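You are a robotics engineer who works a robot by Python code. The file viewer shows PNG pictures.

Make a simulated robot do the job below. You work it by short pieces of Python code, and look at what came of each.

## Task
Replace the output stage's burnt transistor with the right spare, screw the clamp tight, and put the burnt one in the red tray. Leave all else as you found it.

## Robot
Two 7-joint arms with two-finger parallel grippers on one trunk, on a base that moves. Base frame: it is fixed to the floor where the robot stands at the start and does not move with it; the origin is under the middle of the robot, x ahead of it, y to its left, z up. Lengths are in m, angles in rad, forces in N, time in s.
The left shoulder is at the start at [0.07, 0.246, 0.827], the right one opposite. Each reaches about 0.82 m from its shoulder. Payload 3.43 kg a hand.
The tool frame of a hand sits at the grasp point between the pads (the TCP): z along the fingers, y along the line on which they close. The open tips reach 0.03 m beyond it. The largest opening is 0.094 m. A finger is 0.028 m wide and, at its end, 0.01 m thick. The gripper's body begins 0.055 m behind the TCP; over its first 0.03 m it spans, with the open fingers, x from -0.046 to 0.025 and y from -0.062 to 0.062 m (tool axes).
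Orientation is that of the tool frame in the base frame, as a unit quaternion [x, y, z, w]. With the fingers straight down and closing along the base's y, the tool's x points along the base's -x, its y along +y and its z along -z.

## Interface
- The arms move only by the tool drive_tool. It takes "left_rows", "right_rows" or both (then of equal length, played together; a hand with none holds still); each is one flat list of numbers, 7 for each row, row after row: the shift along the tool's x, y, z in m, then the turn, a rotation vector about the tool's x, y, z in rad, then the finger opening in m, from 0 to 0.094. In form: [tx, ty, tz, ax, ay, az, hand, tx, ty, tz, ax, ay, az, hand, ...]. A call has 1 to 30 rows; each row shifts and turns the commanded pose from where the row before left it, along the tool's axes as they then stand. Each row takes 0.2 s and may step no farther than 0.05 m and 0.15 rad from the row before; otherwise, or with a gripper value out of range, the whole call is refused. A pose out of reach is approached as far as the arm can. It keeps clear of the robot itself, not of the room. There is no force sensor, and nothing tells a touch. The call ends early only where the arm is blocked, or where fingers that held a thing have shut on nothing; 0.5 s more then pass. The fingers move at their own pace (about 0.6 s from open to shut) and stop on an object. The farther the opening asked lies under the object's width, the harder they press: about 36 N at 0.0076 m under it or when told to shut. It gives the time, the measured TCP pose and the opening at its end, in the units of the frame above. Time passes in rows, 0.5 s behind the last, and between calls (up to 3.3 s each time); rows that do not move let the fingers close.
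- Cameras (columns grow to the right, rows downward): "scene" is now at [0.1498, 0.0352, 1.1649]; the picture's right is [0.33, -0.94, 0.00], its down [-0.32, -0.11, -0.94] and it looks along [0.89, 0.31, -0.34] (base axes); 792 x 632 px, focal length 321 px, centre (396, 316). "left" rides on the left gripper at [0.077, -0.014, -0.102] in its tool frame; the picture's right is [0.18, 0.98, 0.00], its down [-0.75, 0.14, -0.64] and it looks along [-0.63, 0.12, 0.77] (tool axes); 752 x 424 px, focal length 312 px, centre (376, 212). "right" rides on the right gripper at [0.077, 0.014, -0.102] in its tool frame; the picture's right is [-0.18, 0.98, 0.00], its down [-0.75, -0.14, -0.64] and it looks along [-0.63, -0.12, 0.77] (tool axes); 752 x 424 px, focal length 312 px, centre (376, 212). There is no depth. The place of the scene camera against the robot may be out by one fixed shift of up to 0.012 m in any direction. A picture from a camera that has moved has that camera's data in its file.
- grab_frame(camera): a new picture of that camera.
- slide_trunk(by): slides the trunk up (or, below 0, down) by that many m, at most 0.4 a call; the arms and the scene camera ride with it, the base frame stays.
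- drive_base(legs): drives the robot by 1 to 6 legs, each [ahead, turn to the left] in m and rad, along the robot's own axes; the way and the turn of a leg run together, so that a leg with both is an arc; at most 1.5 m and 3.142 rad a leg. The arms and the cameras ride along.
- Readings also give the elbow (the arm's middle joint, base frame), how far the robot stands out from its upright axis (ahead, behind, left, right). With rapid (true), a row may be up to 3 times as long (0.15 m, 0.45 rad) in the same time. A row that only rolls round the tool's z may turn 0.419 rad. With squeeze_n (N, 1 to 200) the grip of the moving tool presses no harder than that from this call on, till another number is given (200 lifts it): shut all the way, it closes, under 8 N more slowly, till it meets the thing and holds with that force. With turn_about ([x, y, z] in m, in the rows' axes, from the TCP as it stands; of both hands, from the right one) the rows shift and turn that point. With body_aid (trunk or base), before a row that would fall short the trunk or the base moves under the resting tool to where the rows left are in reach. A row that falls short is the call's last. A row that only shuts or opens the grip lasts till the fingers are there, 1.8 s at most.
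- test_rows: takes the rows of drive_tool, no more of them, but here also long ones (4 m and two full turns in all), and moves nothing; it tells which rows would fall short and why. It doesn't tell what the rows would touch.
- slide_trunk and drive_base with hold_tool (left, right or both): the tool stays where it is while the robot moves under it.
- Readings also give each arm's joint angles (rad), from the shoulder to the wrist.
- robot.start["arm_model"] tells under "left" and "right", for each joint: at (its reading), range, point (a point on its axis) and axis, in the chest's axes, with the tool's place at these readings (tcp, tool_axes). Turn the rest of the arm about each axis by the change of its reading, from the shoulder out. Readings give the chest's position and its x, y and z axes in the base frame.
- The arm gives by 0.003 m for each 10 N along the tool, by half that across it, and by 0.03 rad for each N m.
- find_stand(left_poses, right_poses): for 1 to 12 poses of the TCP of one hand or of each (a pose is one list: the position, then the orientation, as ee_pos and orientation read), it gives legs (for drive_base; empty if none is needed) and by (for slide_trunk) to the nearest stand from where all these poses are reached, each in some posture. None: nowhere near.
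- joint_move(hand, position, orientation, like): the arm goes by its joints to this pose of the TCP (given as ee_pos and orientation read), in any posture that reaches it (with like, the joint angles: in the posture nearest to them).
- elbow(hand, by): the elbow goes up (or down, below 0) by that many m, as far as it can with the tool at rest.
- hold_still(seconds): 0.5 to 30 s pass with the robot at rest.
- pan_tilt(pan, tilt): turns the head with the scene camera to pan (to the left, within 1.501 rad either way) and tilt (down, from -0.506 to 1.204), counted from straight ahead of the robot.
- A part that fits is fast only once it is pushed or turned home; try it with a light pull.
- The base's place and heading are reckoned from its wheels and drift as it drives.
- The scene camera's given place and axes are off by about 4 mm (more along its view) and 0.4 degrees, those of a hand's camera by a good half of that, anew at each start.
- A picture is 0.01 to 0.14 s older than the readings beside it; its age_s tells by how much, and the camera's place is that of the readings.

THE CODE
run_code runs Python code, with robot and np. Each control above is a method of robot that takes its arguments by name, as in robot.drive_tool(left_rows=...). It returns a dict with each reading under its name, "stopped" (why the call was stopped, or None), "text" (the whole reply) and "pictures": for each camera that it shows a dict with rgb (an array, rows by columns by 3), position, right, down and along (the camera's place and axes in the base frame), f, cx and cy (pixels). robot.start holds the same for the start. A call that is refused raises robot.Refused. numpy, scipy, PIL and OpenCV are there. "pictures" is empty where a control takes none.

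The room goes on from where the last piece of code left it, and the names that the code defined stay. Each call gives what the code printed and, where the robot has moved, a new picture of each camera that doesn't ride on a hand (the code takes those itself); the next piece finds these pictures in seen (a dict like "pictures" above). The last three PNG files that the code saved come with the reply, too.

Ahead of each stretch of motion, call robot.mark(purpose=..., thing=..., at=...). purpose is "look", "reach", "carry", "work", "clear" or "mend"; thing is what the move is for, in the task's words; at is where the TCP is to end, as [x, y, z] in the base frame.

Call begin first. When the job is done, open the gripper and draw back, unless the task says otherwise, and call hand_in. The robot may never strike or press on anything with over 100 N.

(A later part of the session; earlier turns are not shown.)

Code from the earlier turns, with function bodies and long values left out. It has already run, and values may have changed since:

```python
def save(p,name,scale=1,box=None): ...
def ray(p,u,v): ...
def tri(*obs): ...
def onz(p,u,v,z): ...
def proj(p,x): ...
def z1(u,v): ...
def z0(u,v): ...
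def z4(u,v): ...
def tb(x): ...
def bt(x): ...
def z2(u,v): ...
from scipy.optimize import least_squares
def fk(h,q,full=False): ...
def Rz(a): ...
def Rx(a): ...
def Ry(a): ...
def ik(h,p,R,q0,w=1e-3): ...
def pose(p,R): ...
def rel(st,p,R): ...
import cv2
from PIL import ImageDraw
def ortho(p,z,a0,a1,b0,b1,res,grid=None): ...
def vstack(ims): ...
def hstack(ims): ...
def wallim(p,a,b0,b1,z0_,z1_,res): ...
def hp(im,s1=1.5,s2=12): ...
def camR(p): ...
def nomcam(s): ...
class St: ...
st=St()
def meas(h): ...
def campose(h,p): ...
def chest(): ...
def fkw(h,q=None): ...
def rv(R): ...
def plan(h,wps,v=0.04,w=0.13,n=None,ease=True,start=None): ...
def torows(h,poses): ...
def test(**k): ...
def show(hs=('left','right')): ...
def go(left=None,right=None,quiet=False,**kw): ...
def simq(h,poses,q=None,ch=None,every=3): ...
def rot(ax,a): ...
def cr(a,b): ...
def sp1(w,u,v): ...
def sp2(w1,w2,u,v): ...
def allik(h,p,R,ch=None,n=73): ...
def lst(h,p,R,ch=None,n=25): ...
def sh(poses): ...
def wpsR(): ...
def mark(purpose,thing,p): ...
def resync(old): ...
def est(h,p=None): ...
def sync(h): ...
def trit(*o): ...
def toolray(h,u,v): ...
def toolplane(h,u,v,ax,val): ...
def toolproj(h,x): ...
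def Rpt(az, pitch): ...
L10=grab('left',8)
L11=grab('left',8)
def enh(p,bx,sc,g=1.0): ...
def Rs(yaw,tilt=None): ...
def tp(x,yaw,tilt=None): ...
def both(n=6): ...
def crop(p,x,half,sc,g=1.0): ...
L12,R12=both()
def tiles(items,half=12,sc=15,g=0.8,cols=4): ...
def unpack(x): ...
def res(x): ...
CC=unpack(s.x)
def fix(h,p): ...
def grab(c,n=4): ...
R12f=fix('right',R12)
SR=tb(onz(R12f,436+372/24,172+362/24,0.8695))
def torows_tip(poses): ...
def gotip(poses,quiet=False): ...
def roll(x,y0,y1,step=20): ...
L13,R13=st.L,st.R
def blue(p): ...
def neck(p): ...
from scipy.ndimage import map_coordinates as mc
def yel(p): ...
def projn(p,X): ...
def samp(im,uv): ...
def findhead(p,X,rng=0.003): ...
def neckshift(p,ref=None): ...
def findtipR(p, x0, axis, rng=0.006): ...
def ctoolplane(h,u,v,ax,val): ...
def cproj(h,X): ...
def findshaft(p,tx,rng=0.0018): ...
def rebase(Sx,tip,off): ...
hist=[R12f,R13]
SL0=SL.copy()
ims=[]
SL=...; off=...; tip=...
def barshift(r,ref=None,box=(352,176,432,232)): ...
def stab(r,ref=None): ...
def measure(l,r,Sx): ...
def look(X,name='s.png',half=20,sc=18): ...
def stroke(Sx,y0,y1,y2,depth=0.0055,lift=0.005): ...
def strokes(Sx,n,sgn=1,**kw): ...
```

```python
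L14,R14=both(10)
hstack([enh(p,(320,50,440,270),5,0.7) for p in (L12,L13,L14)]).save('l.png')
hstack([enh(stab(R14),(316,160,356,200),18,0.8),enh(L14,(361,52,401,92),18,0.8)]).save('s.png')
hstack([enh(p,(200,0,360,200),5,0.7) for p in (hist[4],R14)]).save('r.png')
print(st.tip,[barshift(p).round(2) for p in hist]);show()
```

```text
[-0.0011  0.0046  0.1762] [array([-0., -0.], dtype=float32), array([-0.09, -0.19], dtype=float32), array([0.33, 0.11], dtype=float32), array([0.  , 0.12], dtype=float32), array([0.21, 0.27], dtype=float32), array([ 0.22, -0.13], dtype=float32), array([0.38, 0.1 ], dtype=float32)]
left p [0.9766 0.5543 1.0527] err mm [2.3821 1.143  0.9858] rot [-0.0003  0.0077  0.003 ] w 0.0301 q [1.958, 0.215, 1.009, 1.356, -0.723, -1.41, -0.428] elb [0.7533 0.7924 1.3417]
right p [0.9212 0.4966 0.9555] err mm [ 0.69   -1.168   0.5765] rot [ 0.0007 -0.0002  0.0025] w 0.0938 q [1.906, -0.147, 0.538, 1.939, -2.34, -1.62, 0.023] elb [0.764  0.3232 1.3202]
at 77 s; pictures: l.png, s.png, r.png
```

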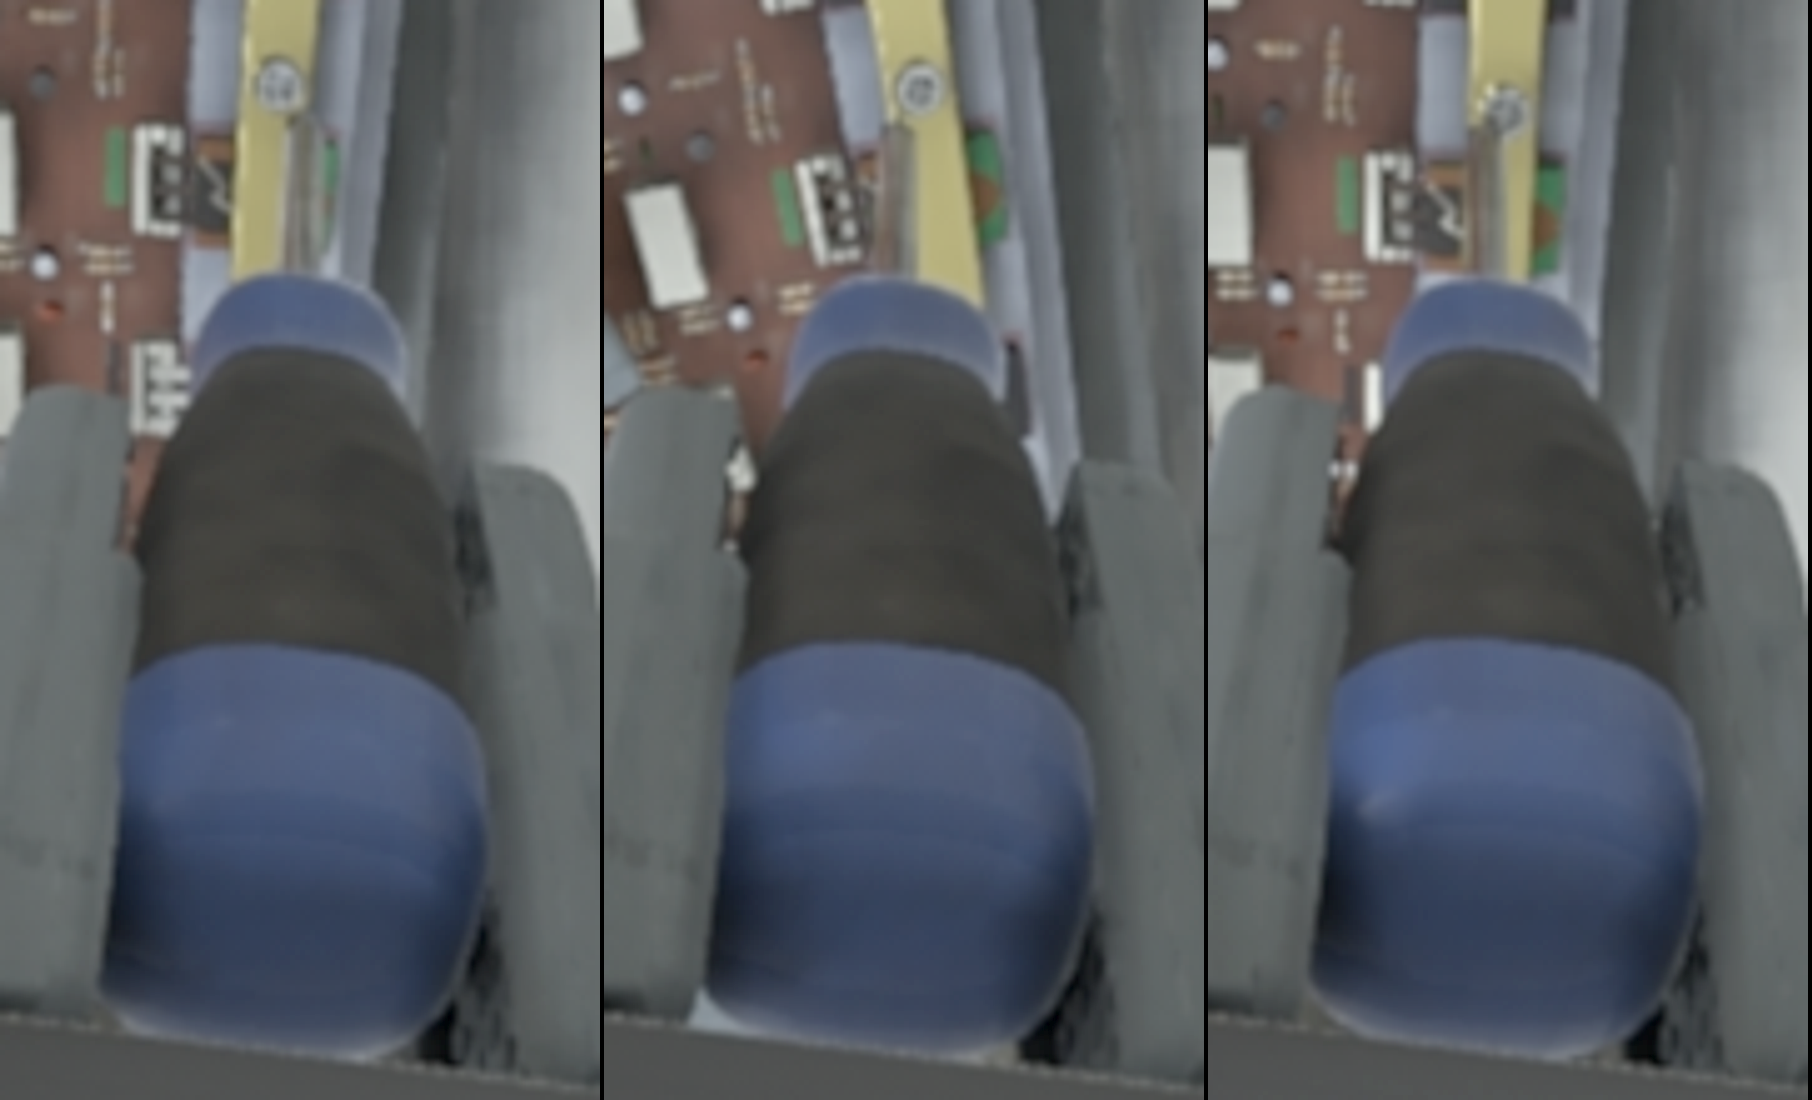

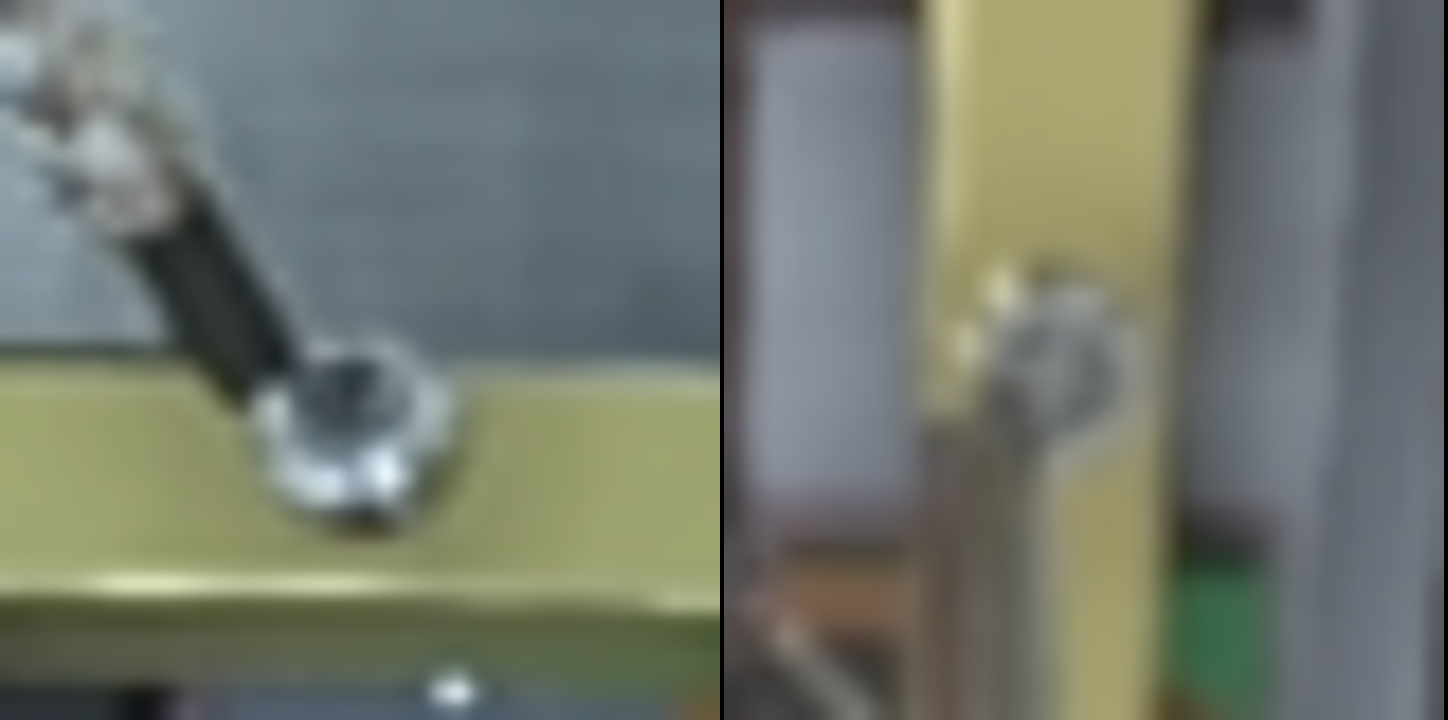

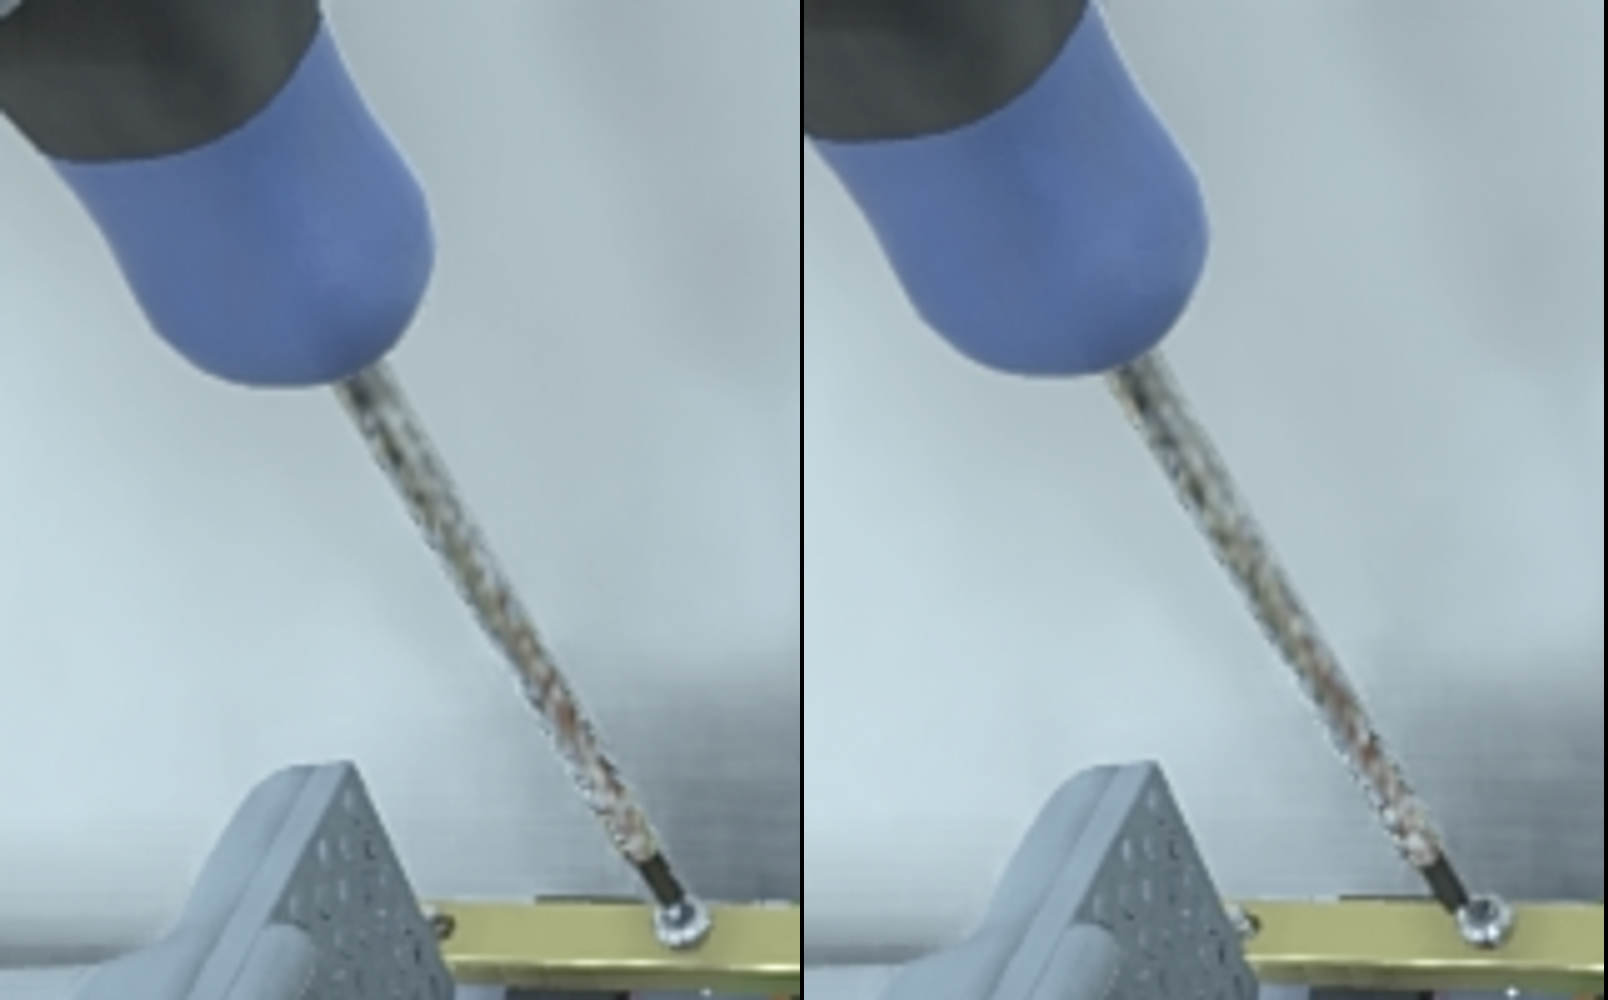

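```python
st.tip=np.array([-0.001,0.0,0.175])
tip,off=measure(L14,R14,SL)
print(trit((stab(R14),331.0,179.4),(L14,375.5,73.5)),trit((stab(R14),316+345/18,160+405/18),(L14,379.7,73.0)))
```

```text
head [0.9922 0.5526 0.8716] 0.16 tip [-0.0018 -0.      0.1742] 0.2 | off L [-4.9  2.1  6.3] off R [-2.2  2.8  6.3] 0.98 dz 2.1 => [-4.7  1.3  7.1]
(array([0.9887, 0.5534, 0.8772]), array([0.8, 0.8])) (array([0.9921, 0.5522, 0.8696]), array([0.19, 0.19]))
at 77 s; pictures: none, as the robot has not moved
```

```python
SL[2]=0.8709
rebase(SL,np.array([-0.0016,0.0003,0.1747]),np.array([-0.0043,0.0013,0.0072]))
def seat(Sx,y0,depth=0.005):
    gotip([tp(Sx+[0,0,0.003],y0),tp(Sx+[0,0,0.0005],y0),tp(Sx+[0,0,-0.002],y0),tp(Sx+[0,0,-depth],y0)],quiet=True)
    return look(Sx,'s.png')
mark('mend','left clamp screw',tp(SL+[0,0,-.005],-102)[0])
im0=seat(SL,-102)
```

```text
tip cam [0.9919 0.552  0.8689] ee [0.9919 0.5522 0.8678] cmd [0.9908 0.5511 0.8659] rot [0.0049 0.0036 0.0038] w 0.0301
at 78 s; pictures: scene, s.png
```

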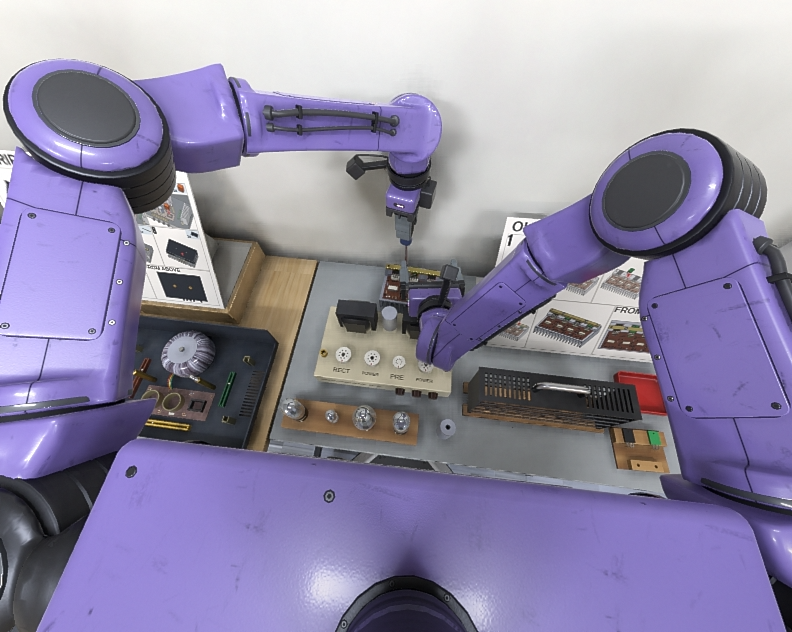

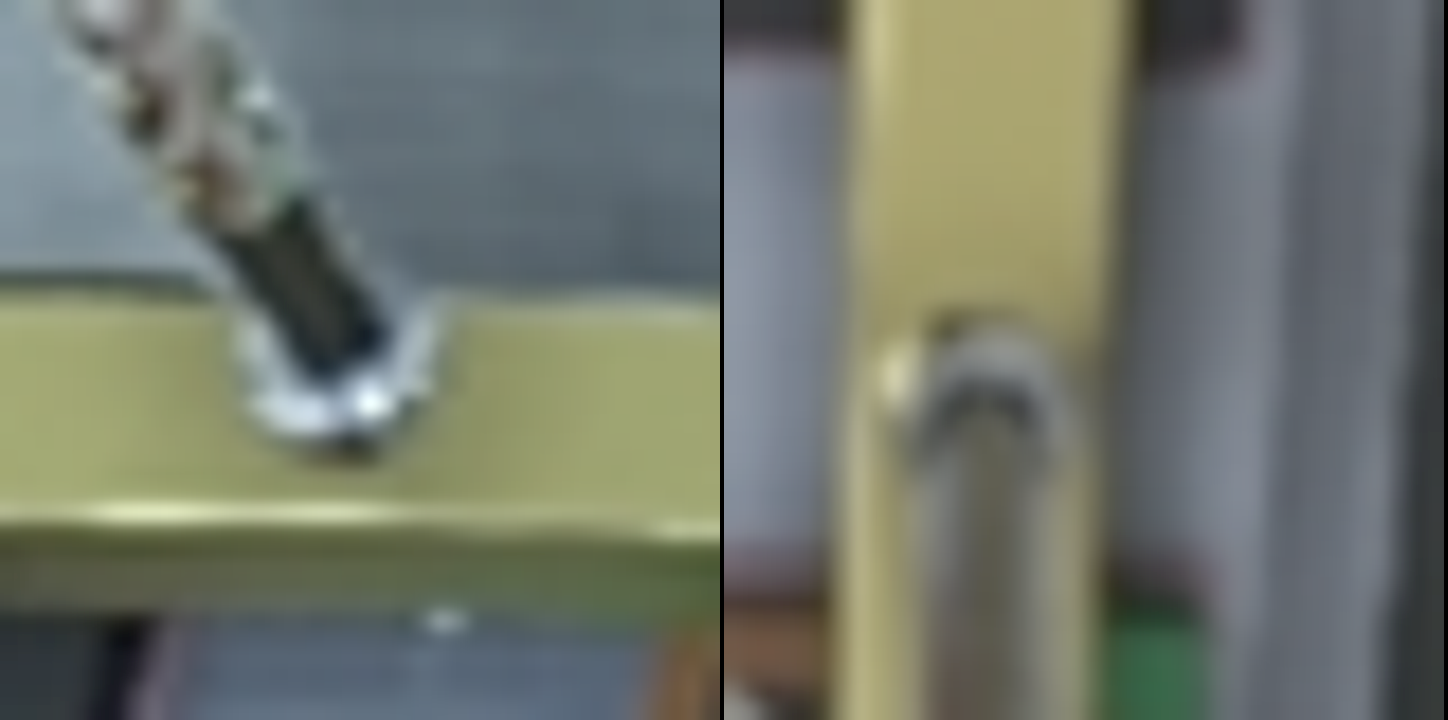

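```python
def turn(Sx,y0,y1,y2,depth=0.005,lift=0.005,step=18):
    X=Sx+[0,0,-depth];U=Sx+[0,0,lift]
    gotip(roll(X,y0,y1,step),quiet=True)
    i1=look(Sx,None,sc=14);st.Lend,st.Rend=st.L,st.R
    gotip([tp(Sx+[0,0,0.0],y1),tp(U,y1)]+(roll(U,y1,y2,23) if y2!=y1 else []),quiet=True)
    i2=look(Sx,None,sc=14);hist.append(st.R)
    vstack([i1,i2]).save('s.png')
    c=proj(R12f,bt([Sx[0],Sx[1],0.8695]));u,v=int(round(c[0])),int(round(c[1]))
    hstack([enh(stab(p),(u-11,v-18,u+11,v+18),10,1.0) for p in hist[:1]+hist[1:][-6:]]).save('s2.png')
def measure(l,r,Sx):
    r=stab(r);h,s=findhead(l,Sx);t,R=l['tool']
    xr,s2=findtipR(r,t+R@st.tip,R[:,2],0.008)
    vd=xr-tb(r['position']);hn=np.linalg.norm(vd[:2]);vh=np.r_[vd[:2]/hn,0]
    g=R.T@(h+(xr-Sx-0.0011*vh)-t);keep=st.tip;st.tip=np.array([g[0],g[1],keep[2]])
    y,s3=findshaft(l,g[0],0.0028);st.tip=keep
    tip=np.array([g[0],y,keep[2]]);x=t+R@tip
    nl=np.cross(x-tb(l['position']),[0,0,1]);nl/=np.linalg.norm(nl);nr=np.cross(vh,[0,0,1])
    off=np.linalg.solve(np.array([nl[:2],nr[:2]]),[nl@(x-h),nr@(xr-Sx)])
    ze=(l['ee'][0]+l['ee'][1]@tip)[2];off=np.r_[off,(x[2]+ze)/2-h[2]];dzz=(((xr-Sx)-off)@vh-0.0011)*(-vd[2]/hn)
    tip2=R.T@(h+off-t);tip2[2]=keep[2]
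    print('head',h,round(s,2),'tip',tip2,round(s3,2),'| off L',((x-h)*1000).round(1),'off R',((xr-Sx)*1000).round(1),round(s2,2),'dz',round(dzz*1000,1),'=>',(off*1000).round(1))
    st.dzz=dzz
    return tip2,off
mark('work','left clamp screw',tp(SL+[0,0,-.005],78)[0])
turn(SL,-102,78,-102);SL[2]+=0.00035
tip,off=measure(st.L,st.R,SL)
```

```text
tip cam [0.9907 0.5507 0.8675] ee [0.9913 0.5482 0.8679] cmd [0.9908 0.5511 0.8659] rot [-0.0011  0.0015 -0.0022] w 0.0301
  tip cam [0.9904 0.5518 0.8761] ee [0.9915 0.5522 0.8762] cmd [0.9908 0.5511 0.8759] rot [0.0052 0.0101 0.0051] w 0.0301
head [0.9911 0.5515 0.8712] 0.17 tip [-0.0022  0.0014  0.1747] 0.27 | off L [ 0.3 -0.9  4.9] off R [ 0.6 -0.2  4.8] 0.93 dz -0.8 => [ 0.2 -0.4  5. ]
at 83 s; pictures: scene, s.png, s2.png
```

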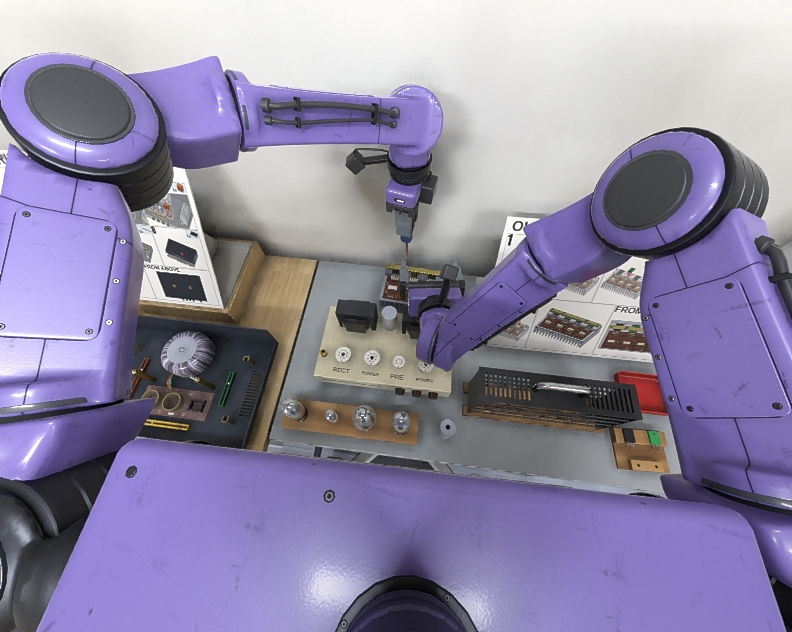

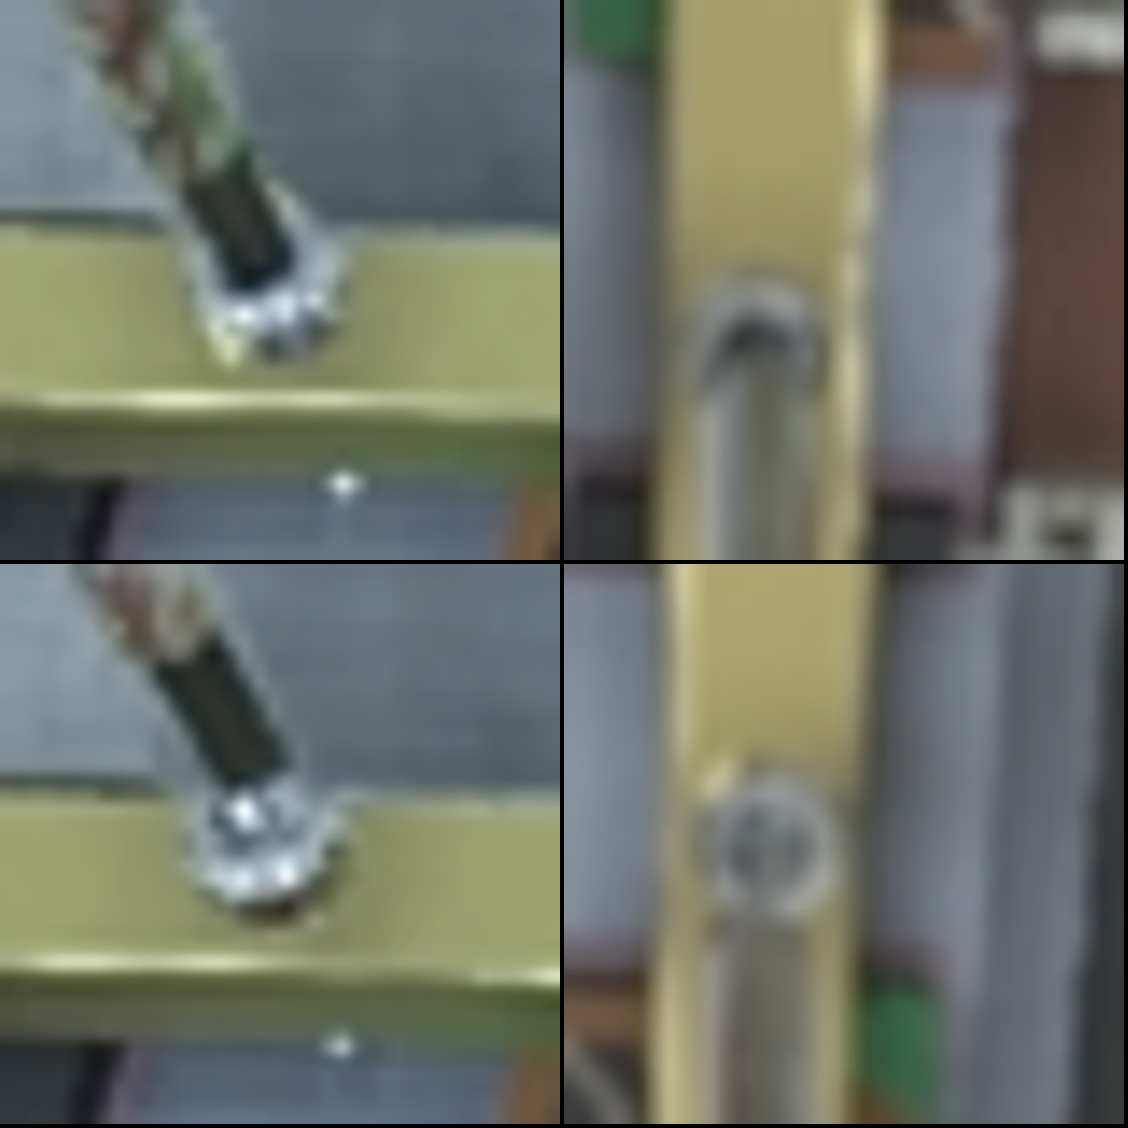

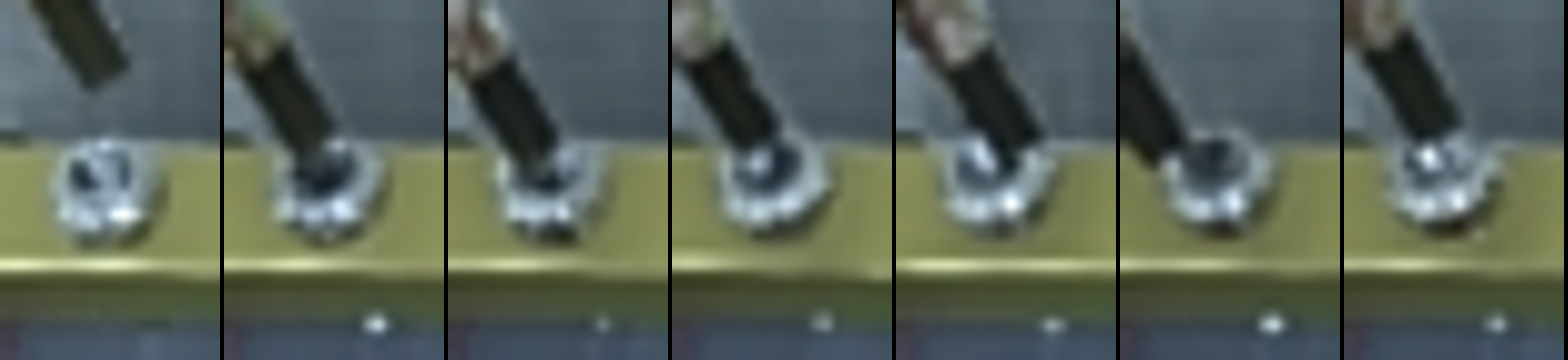

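```python
def seated(Sx):
    r=stab(st.R);R=st.L['tool'][1];xr,s2=findtipR(r,Sx+[0,0,-0.003],R[:,2],0.007);d=(xr-Sx)*1000;print('  seat check',d.round(1),round(s2,2));return d[:2]
def cycle(Sx,sgn=1,depth=0.005,y=None,**kw):
    y0,y1=y or ((-102,78) if sgn>0 else (78,-102))
    tip,off=measure(st.L,st.R,Sx);assert np.abs(off[:2]).max()<0.005 and abs(st.dzz)<0.003
    rebase(Sx,0.7*tip+0.3*st.tip,off)
    seat(Sx,y0,depth).save('s0.png');d=seated(Sx)
    assert np.linalg.norm(d-[0.8,0.3])<2.2
    turn(Sx,y0,y1,kw.pop('y2',y0),depth=depth,**kw);Sx[2]+=0.00035*sgn
cycle(SL)
```

```text
head [0.9911 0.5515 0.8712] 0.17 tip [-0.0022  0.0014  0.1747] 0.27 | off L [ 0.3 -0.9  4.9] off R [ 0.6 -0.2  4.8] 0.93 dz -0.8 => [ 0.2 -0.4  5. ]
  tip cam [0.9903 0.5512 0.8713] ee [0.9913 0.5518 0.8718] cmd [0.9908 0.5511 0.8663] rot [ 0.003   0.0058 -0.0017] w 0.0301
  seat check [ 1.4  1.2 -3. ] 0.89
  tip cam [0.9915 0.5481 0.8716] ee [0.9912 0.5481 0.8713] cmd [0.9908 0.5511 0.8662] rot [-0.0097 -0.0053 -0.0043] w 0.0301
  tip cam [0.9903 0.5521 0.8752] ee [0.9911 0.5508 0.8763] cmd [0.9908 0.5511 0.8763] rot [0.0057 0.009  0.0045] w 0.0301
at 89 s; pictures: scene, s0.png, s.png, s2.png
```

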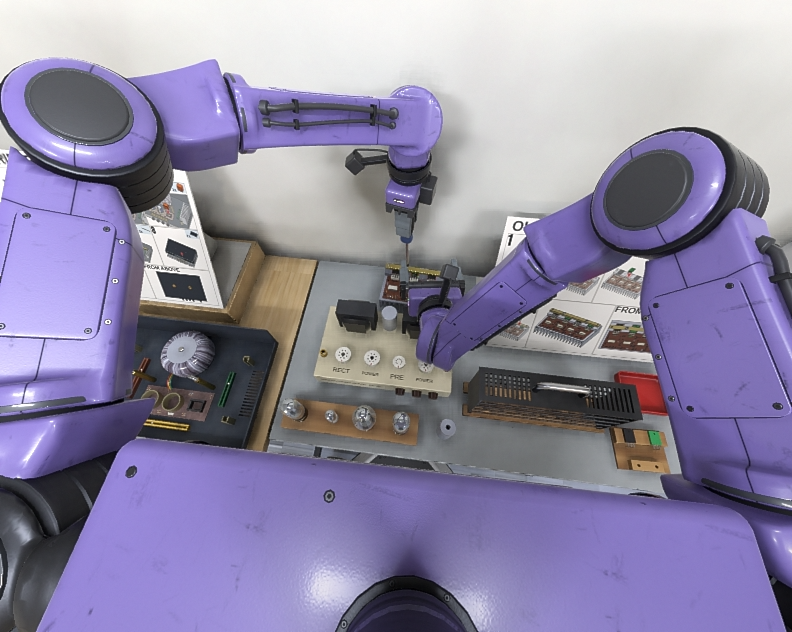

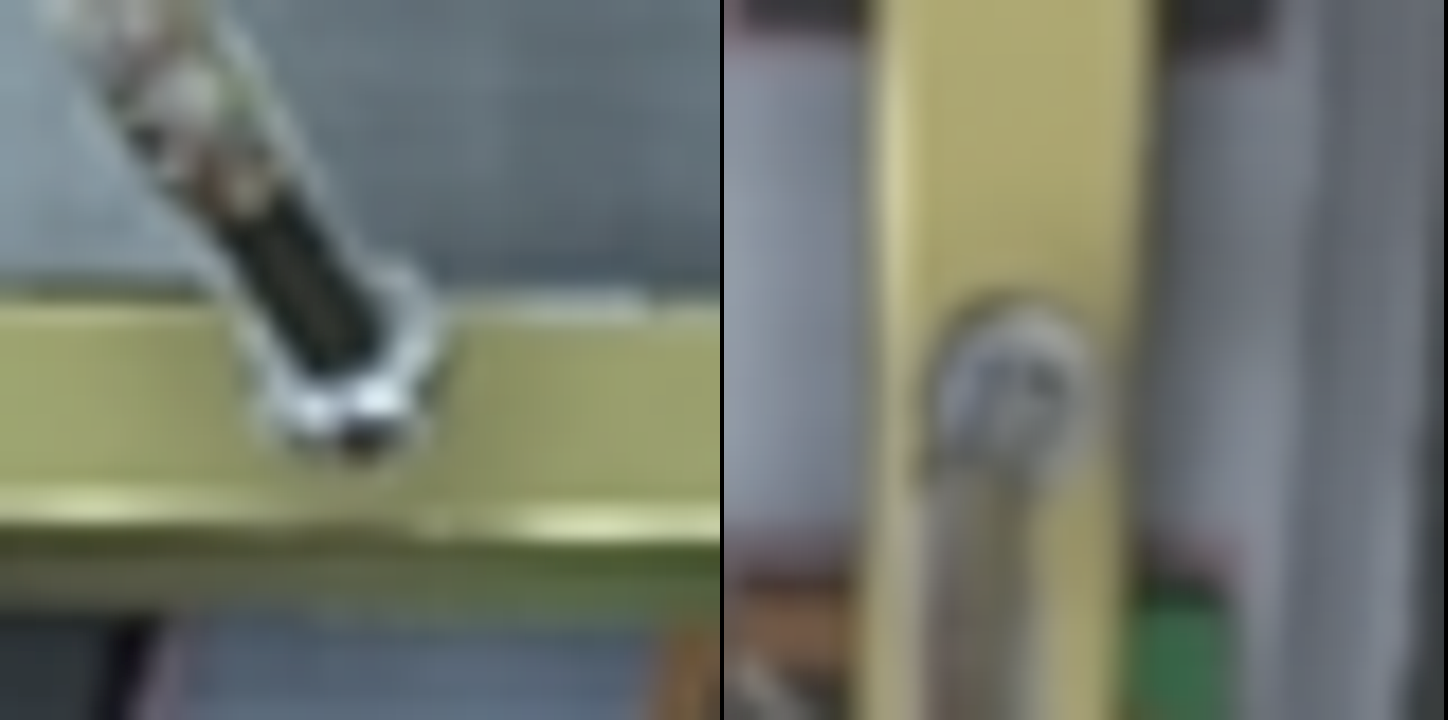

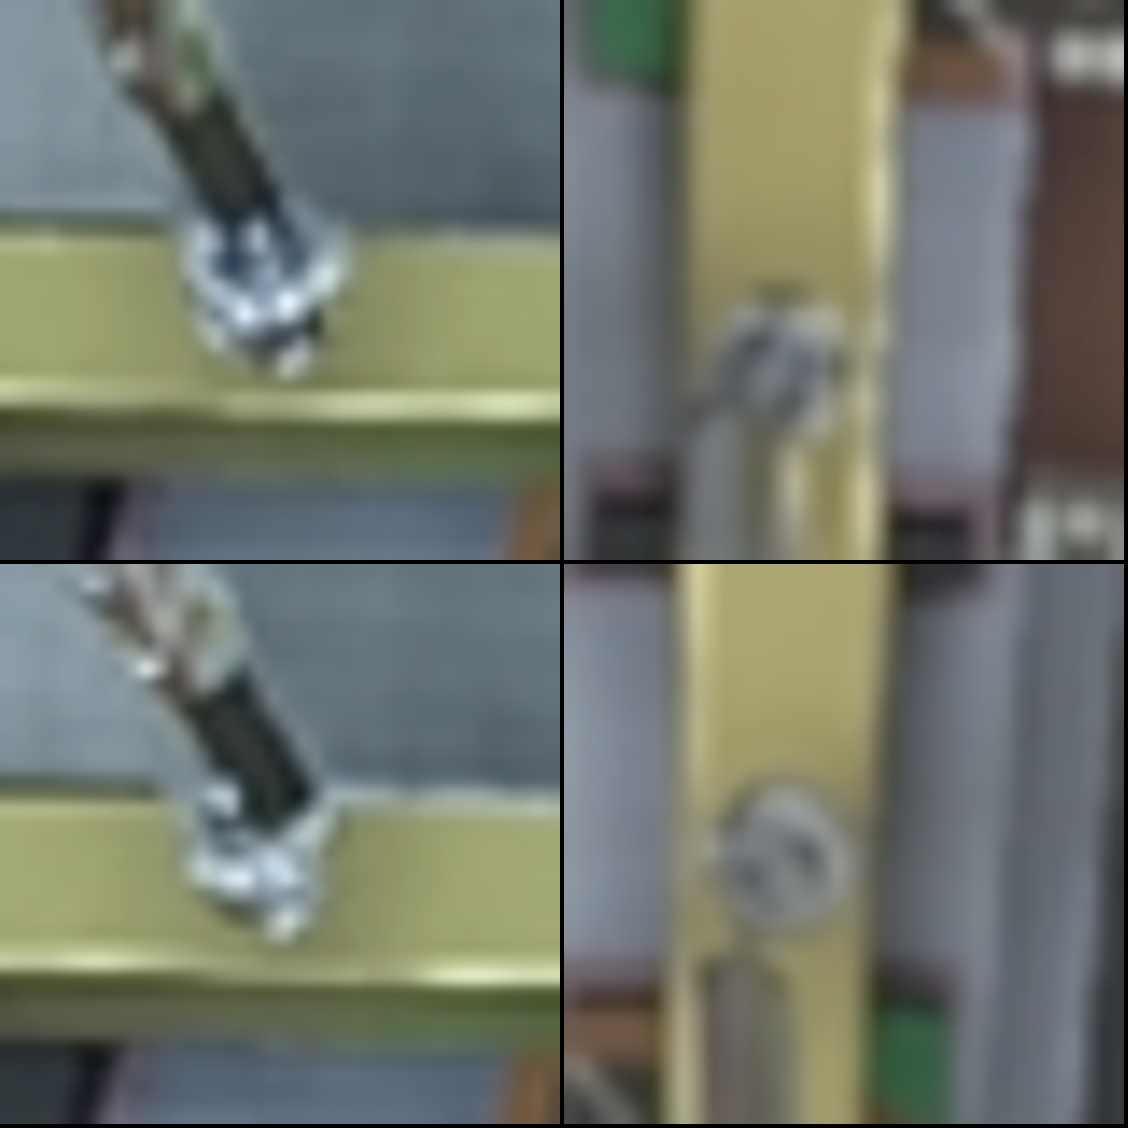

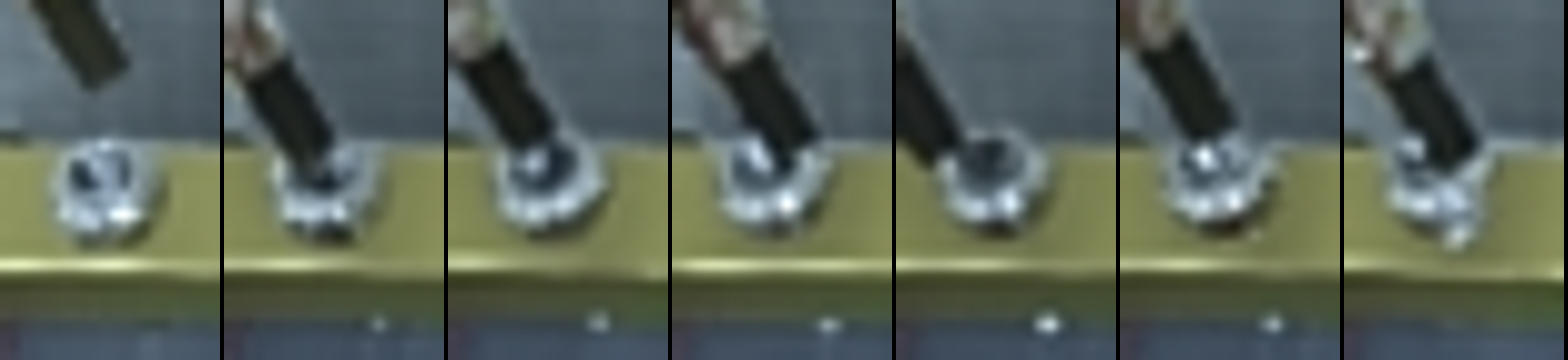

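```python
print([barshift(p).round(2) for p in hist+[st.Rend]])
print([barshift(p,box=(5,170,150,330)).round(2) for p in hist+[st.Rend]])
tip,off=measure(st.L,st.R,SL)
vstack([enh(p,(270,160,510,240),6,0.9) for p in (hist[-2],hist[-1])]).save('r.png')
```

```text
[array([-0., -0.], dtype=float32), array([-0.09, -0.19], dtype=float32), array([0.33, 0.11], dtype=float32), array([0.  , 0.12], dtype=float32), array([0.21, 0.27], dtype=float32), array([ 0.22, -0.13], dtype=float32), array([0.38, 0.1 ], dtype=float32), array([0.13, 0.12], dtype=float32), array([0.36, 0.25], dtype=float32), array([-0.18, -0.51], dtype=float32)]
[array([-0.,  0.], dtype=float32), array([ 0.01, -0.16], dtype=float32), array([0.3 , 0.03], dtype=float32), array([0.2 , 0.04], dtype=float32), array([0.15, 0.08], dtype=float32), array([ 0.26, -0.07], dtype=float32), array([ 0.04, -0.03], dtype=float32), array([0.2 , 0.05], dtype=float32), array([0.06, 0.11], dtype=float32), array([ 0.65, -0.1 ], dtype=float32)]
head [0.991  0.5516 0.8716] 0.19 tip [-0.0067 -0.0014  0.1747] 0.26 | off L [-4.3 -2.2  3.3] off R [-1.3 -2.1  3.6] 0.95 dz 2.4 => [-4.1 -3.6  3.9]
at 89 s; pictures: r.png
```

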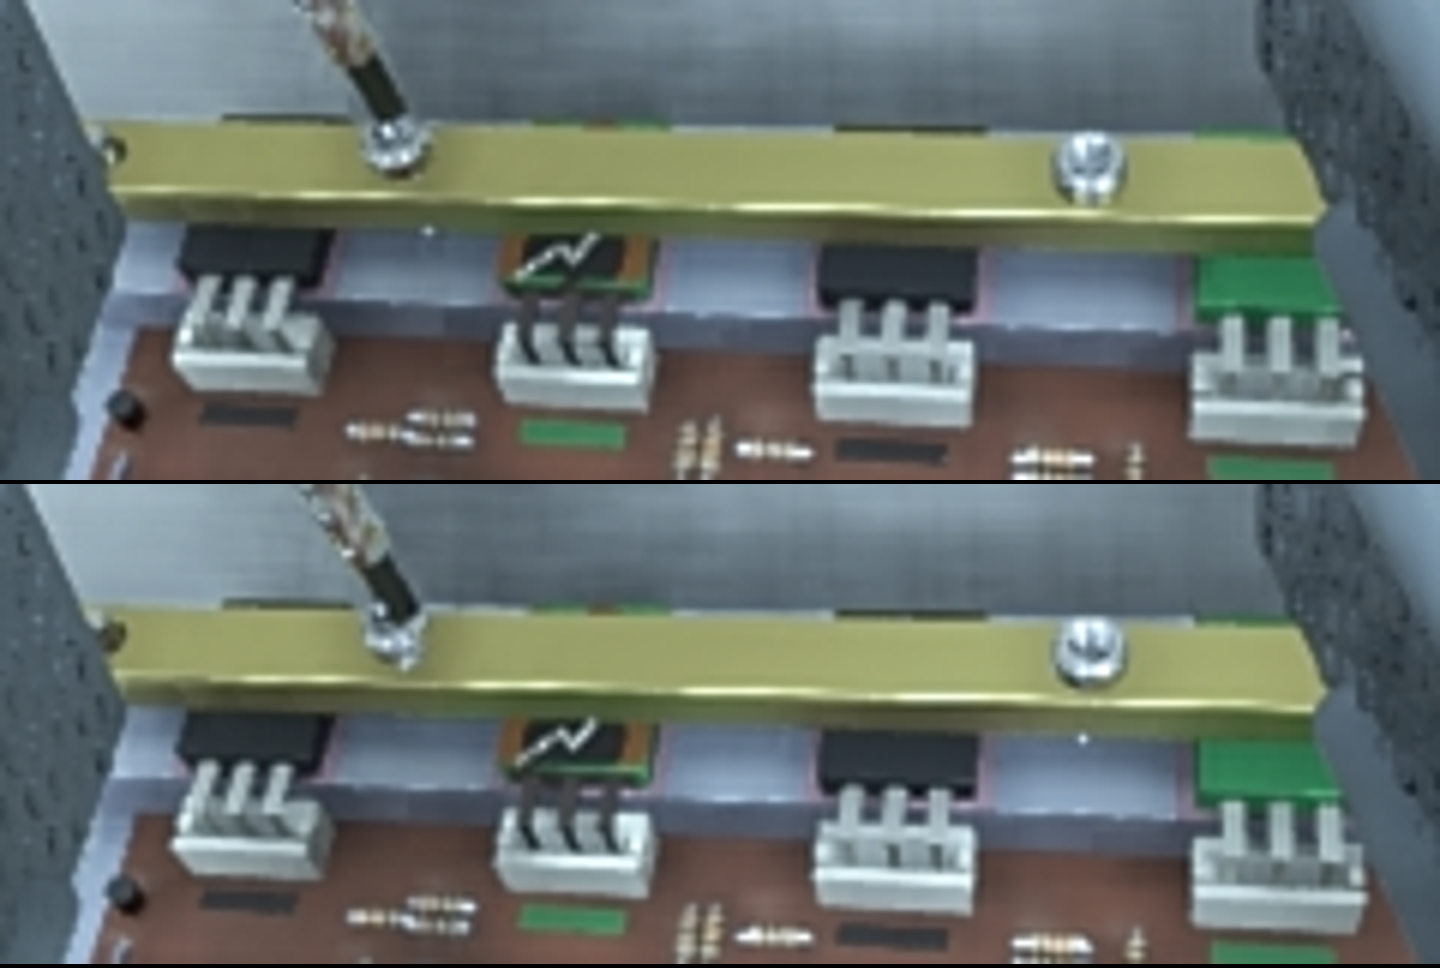

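```python
from scipy.interpolate import splprep,splev
o=np.array([(138,670),(150,610),(180,555),(230,513),(290,497),(350,497),(420,505),(480,535),(530,580),(558,640),(562,690)])/10+[345,55]
tck,_=splprep(o.T,s=0.3);uu=np.linspace(0,1,60);OUT=np.array(splev(uu,tck)).T;dd=np.array(splev(uu,tck,der=1)).T;NRM=np.c_[dd[:,1],-dd[:,0]];NRM/=np.linalg.norm(NRM,axis=1)[:,None]
def edgeprof(p,base,ts):
    a=np.log(p['rgb'].astype('f4')+15);pts=base[:,None,:]+ts[None,:,None]*NRM[:,None,:]
    v=np.stack([mc(a[...,c],[pts[...,1]-.5,pts[...,0]-.5],order=3) for c in range(3)],-1);return v
def neckfit(p):
    a=p['rgb'][80:150,335:425].astype('f4');bl=(a[...,2]-(a[...,0]+a[...,1])/2)/(a.mean(-1)+20);lg=np.log(a.mean(-1)+15)
    g=np.arange(-9,4,.1);h=np.arange(-3,6,.1);DU,DV=np.meshgrid(g,h,indexing='ij');P_=OUT-[335,80]+np.stack([DU,DV],-1)[...,None,:]
    f=lambda im,s:samp(im,P_+s*NRM)
    s=np.sqrt(np.clip(f(bl,-1.0)-f(bl,1.0),0,None)+0.3*np.abs(f(lg,-1.0)-f(lg,1.0))).mean(-1);i=np.unravel_index(s.argmax(),s.shape)
    return np.array([DU[i],DV[i],s.max()])
for p in (L10,L11,L12,L13,L14,st.Lend,st.L): print(neckfit(p).round(2))
L15,R15=both(10)
hstack([enh(stab(R15),(316,160,356,200),18,0.8),enh(L15,(356,62,396,102),18,0.8)]).save('s.png')
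```

```text
[0.1  0.7  0.54]
[-0.6   0.9   0.51]
[-0.6   1.    0.49]
[-1.3   1.7   0.53]
[-3.6   1.7   0.52]
[-3.8   4.5   0.49]
[-4.3   4.2   0.51]
at 89 s; pictures: s.png
```

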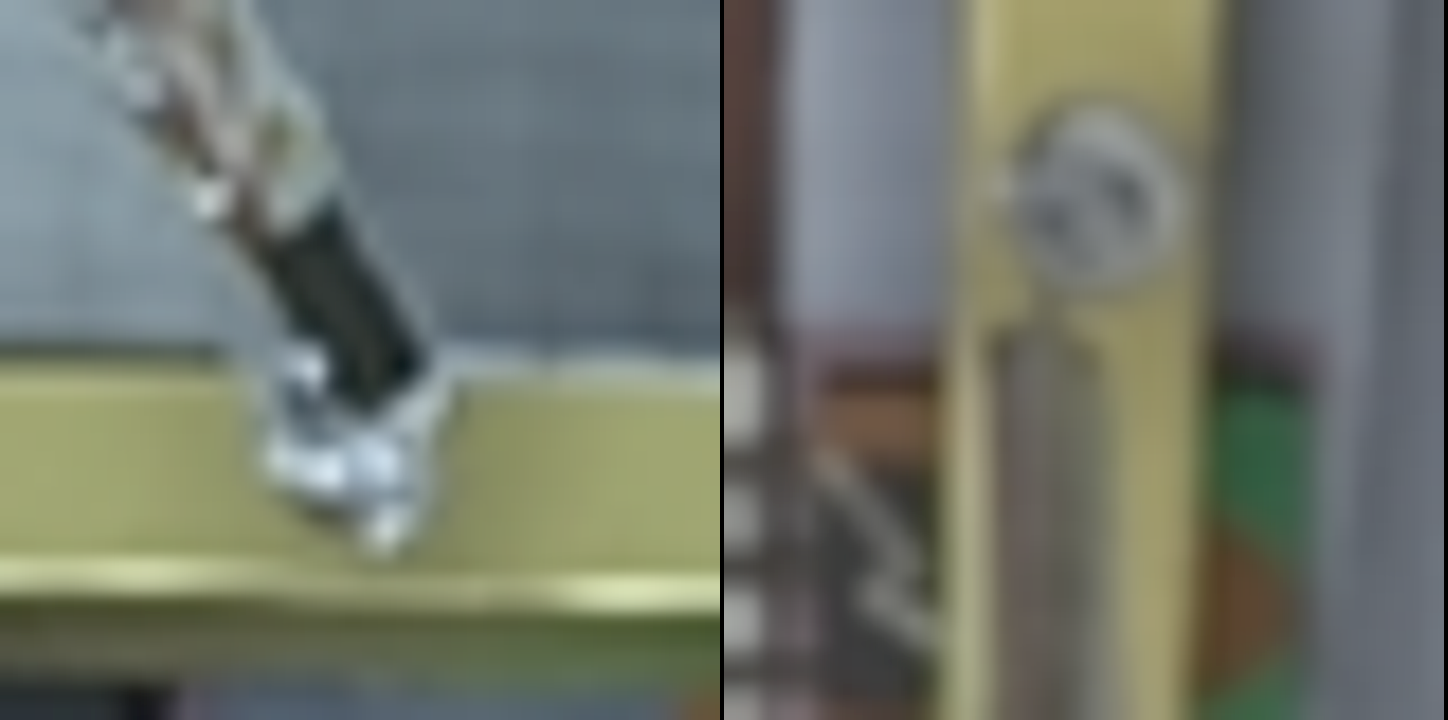

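```python
def manual(Sx,lt,lh,rt,rh=None):
    l=st.L;r=stab(st.R);t,R=l['tool']
    if rh is None: rh=proj(r,bt(Sx))
    zt=((t+R@st.tip)[2]+(l['ee'][0]+l['ee'][1]@st.tip)[2])/2
    hl=tb(onz(l,*lh,Sx[2]));hr=tb(onz(r,*rh,Sx[2]))
    def f(o):
        a=proj(l,bt(hl+o))-lt;b=proj(r,bt(hr+o))-rt;ax=proj(r,bt(hr+o+R[:,2]*0.001))-proj(r,bt(hr+o));ax/=np.linalg.norm(ax)
        return np.r_[a/[.25,.9],b@ax/0.7,b@[-ax[1],ax[0]]/0.3,(Sx[2]+o[2]-zt)/0.0008]
    s=least_squares(f,np.zeros(3),x_scale=1e-3);tip=R.T@(hl+s.x-t);print('off',(s.x*1000).round(1),'res',s.fun.round(1),'tip',tip,'rh',rh,'hl',hl);tip[2]=st.tip[2]
    return tip,s.x
def look(X,name='s.png',half=20,sc=18):
    l,r=both();t=l['tool'];print('  tip cam',t[0]+t[1]@st.tip,'ee',l['ee'][0]+l['ee'][1]@st.tip,'cmd',st.cmd['left'][0]+st.cmd['left'][1]@st.tip,'rot',rv(t[1]@st.cmd['left'][1].T),'w',st.r['left_width'])
    st.zt=((t[0]+t[1]@st.tip)[2]+(l['ee'][0]+l['ee'][1]@st.tip)[2])/2
    c=proj(R12f,bt([X[0],X[1],0.8695]));u,v=int(round(c[0])),int(round(c[1]))-4
    ims=[]
    for p,(u0,v0) in ((stab(r),(u-half,v-half)),(l,(376-half,80-half))):
        im=enh(p,(u0,v0,u0+2*half,v0+2*half),sc,0.8);ImageDraw.Draw(im).text((3,3),'%d,%d x%d'%(u0,v0,sc),fill=(255,0,0));ims.append(im)
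    im=hstack(ims)
    if name: im.save(name)
    return im
SL[2]=0.8714
tip,off=manual(SL,(374.1,79.0),(376.8,73.5),(338.1,181.3))
rebase(SL,tip,off)
mark('mend','left clamp screw',tp(SL+[0,0,-.005],-102)[0])
gotip([tp(SL+[0,0,0.003],-102),tp(SL+[0,0,0.0015],-102)],quiet=True)
look(SL);measure(st.L,st.R,SL);
```

```text
off [-2.6 -3.5  4.4] res [0.2 0.6 0.3 0.3 0.1] tip [-0.0061  0.0001  0.174 ] rh [335.826  182.2657] hl [0.9911 0.5518 0.8714]
  tip cam [0.9912 0.5523 0.8729] ee [0.9923 0.5514 0.8729] cmd [0.9908 0.5511 0.8729] rot [0.0058 0.0084 0.0012] w 0.0301
head [0.9907 0.5523 0.8714] 0.16 tip [-0.0043  0.0008  0.1747] 0.27 | off L [1.6 1.  1.5] off R [1.7 1.7 1.5] 0.93 dz -1.0 => [1.5 1.6 1.6]
at 90 s; pictures: scene, s.png
```

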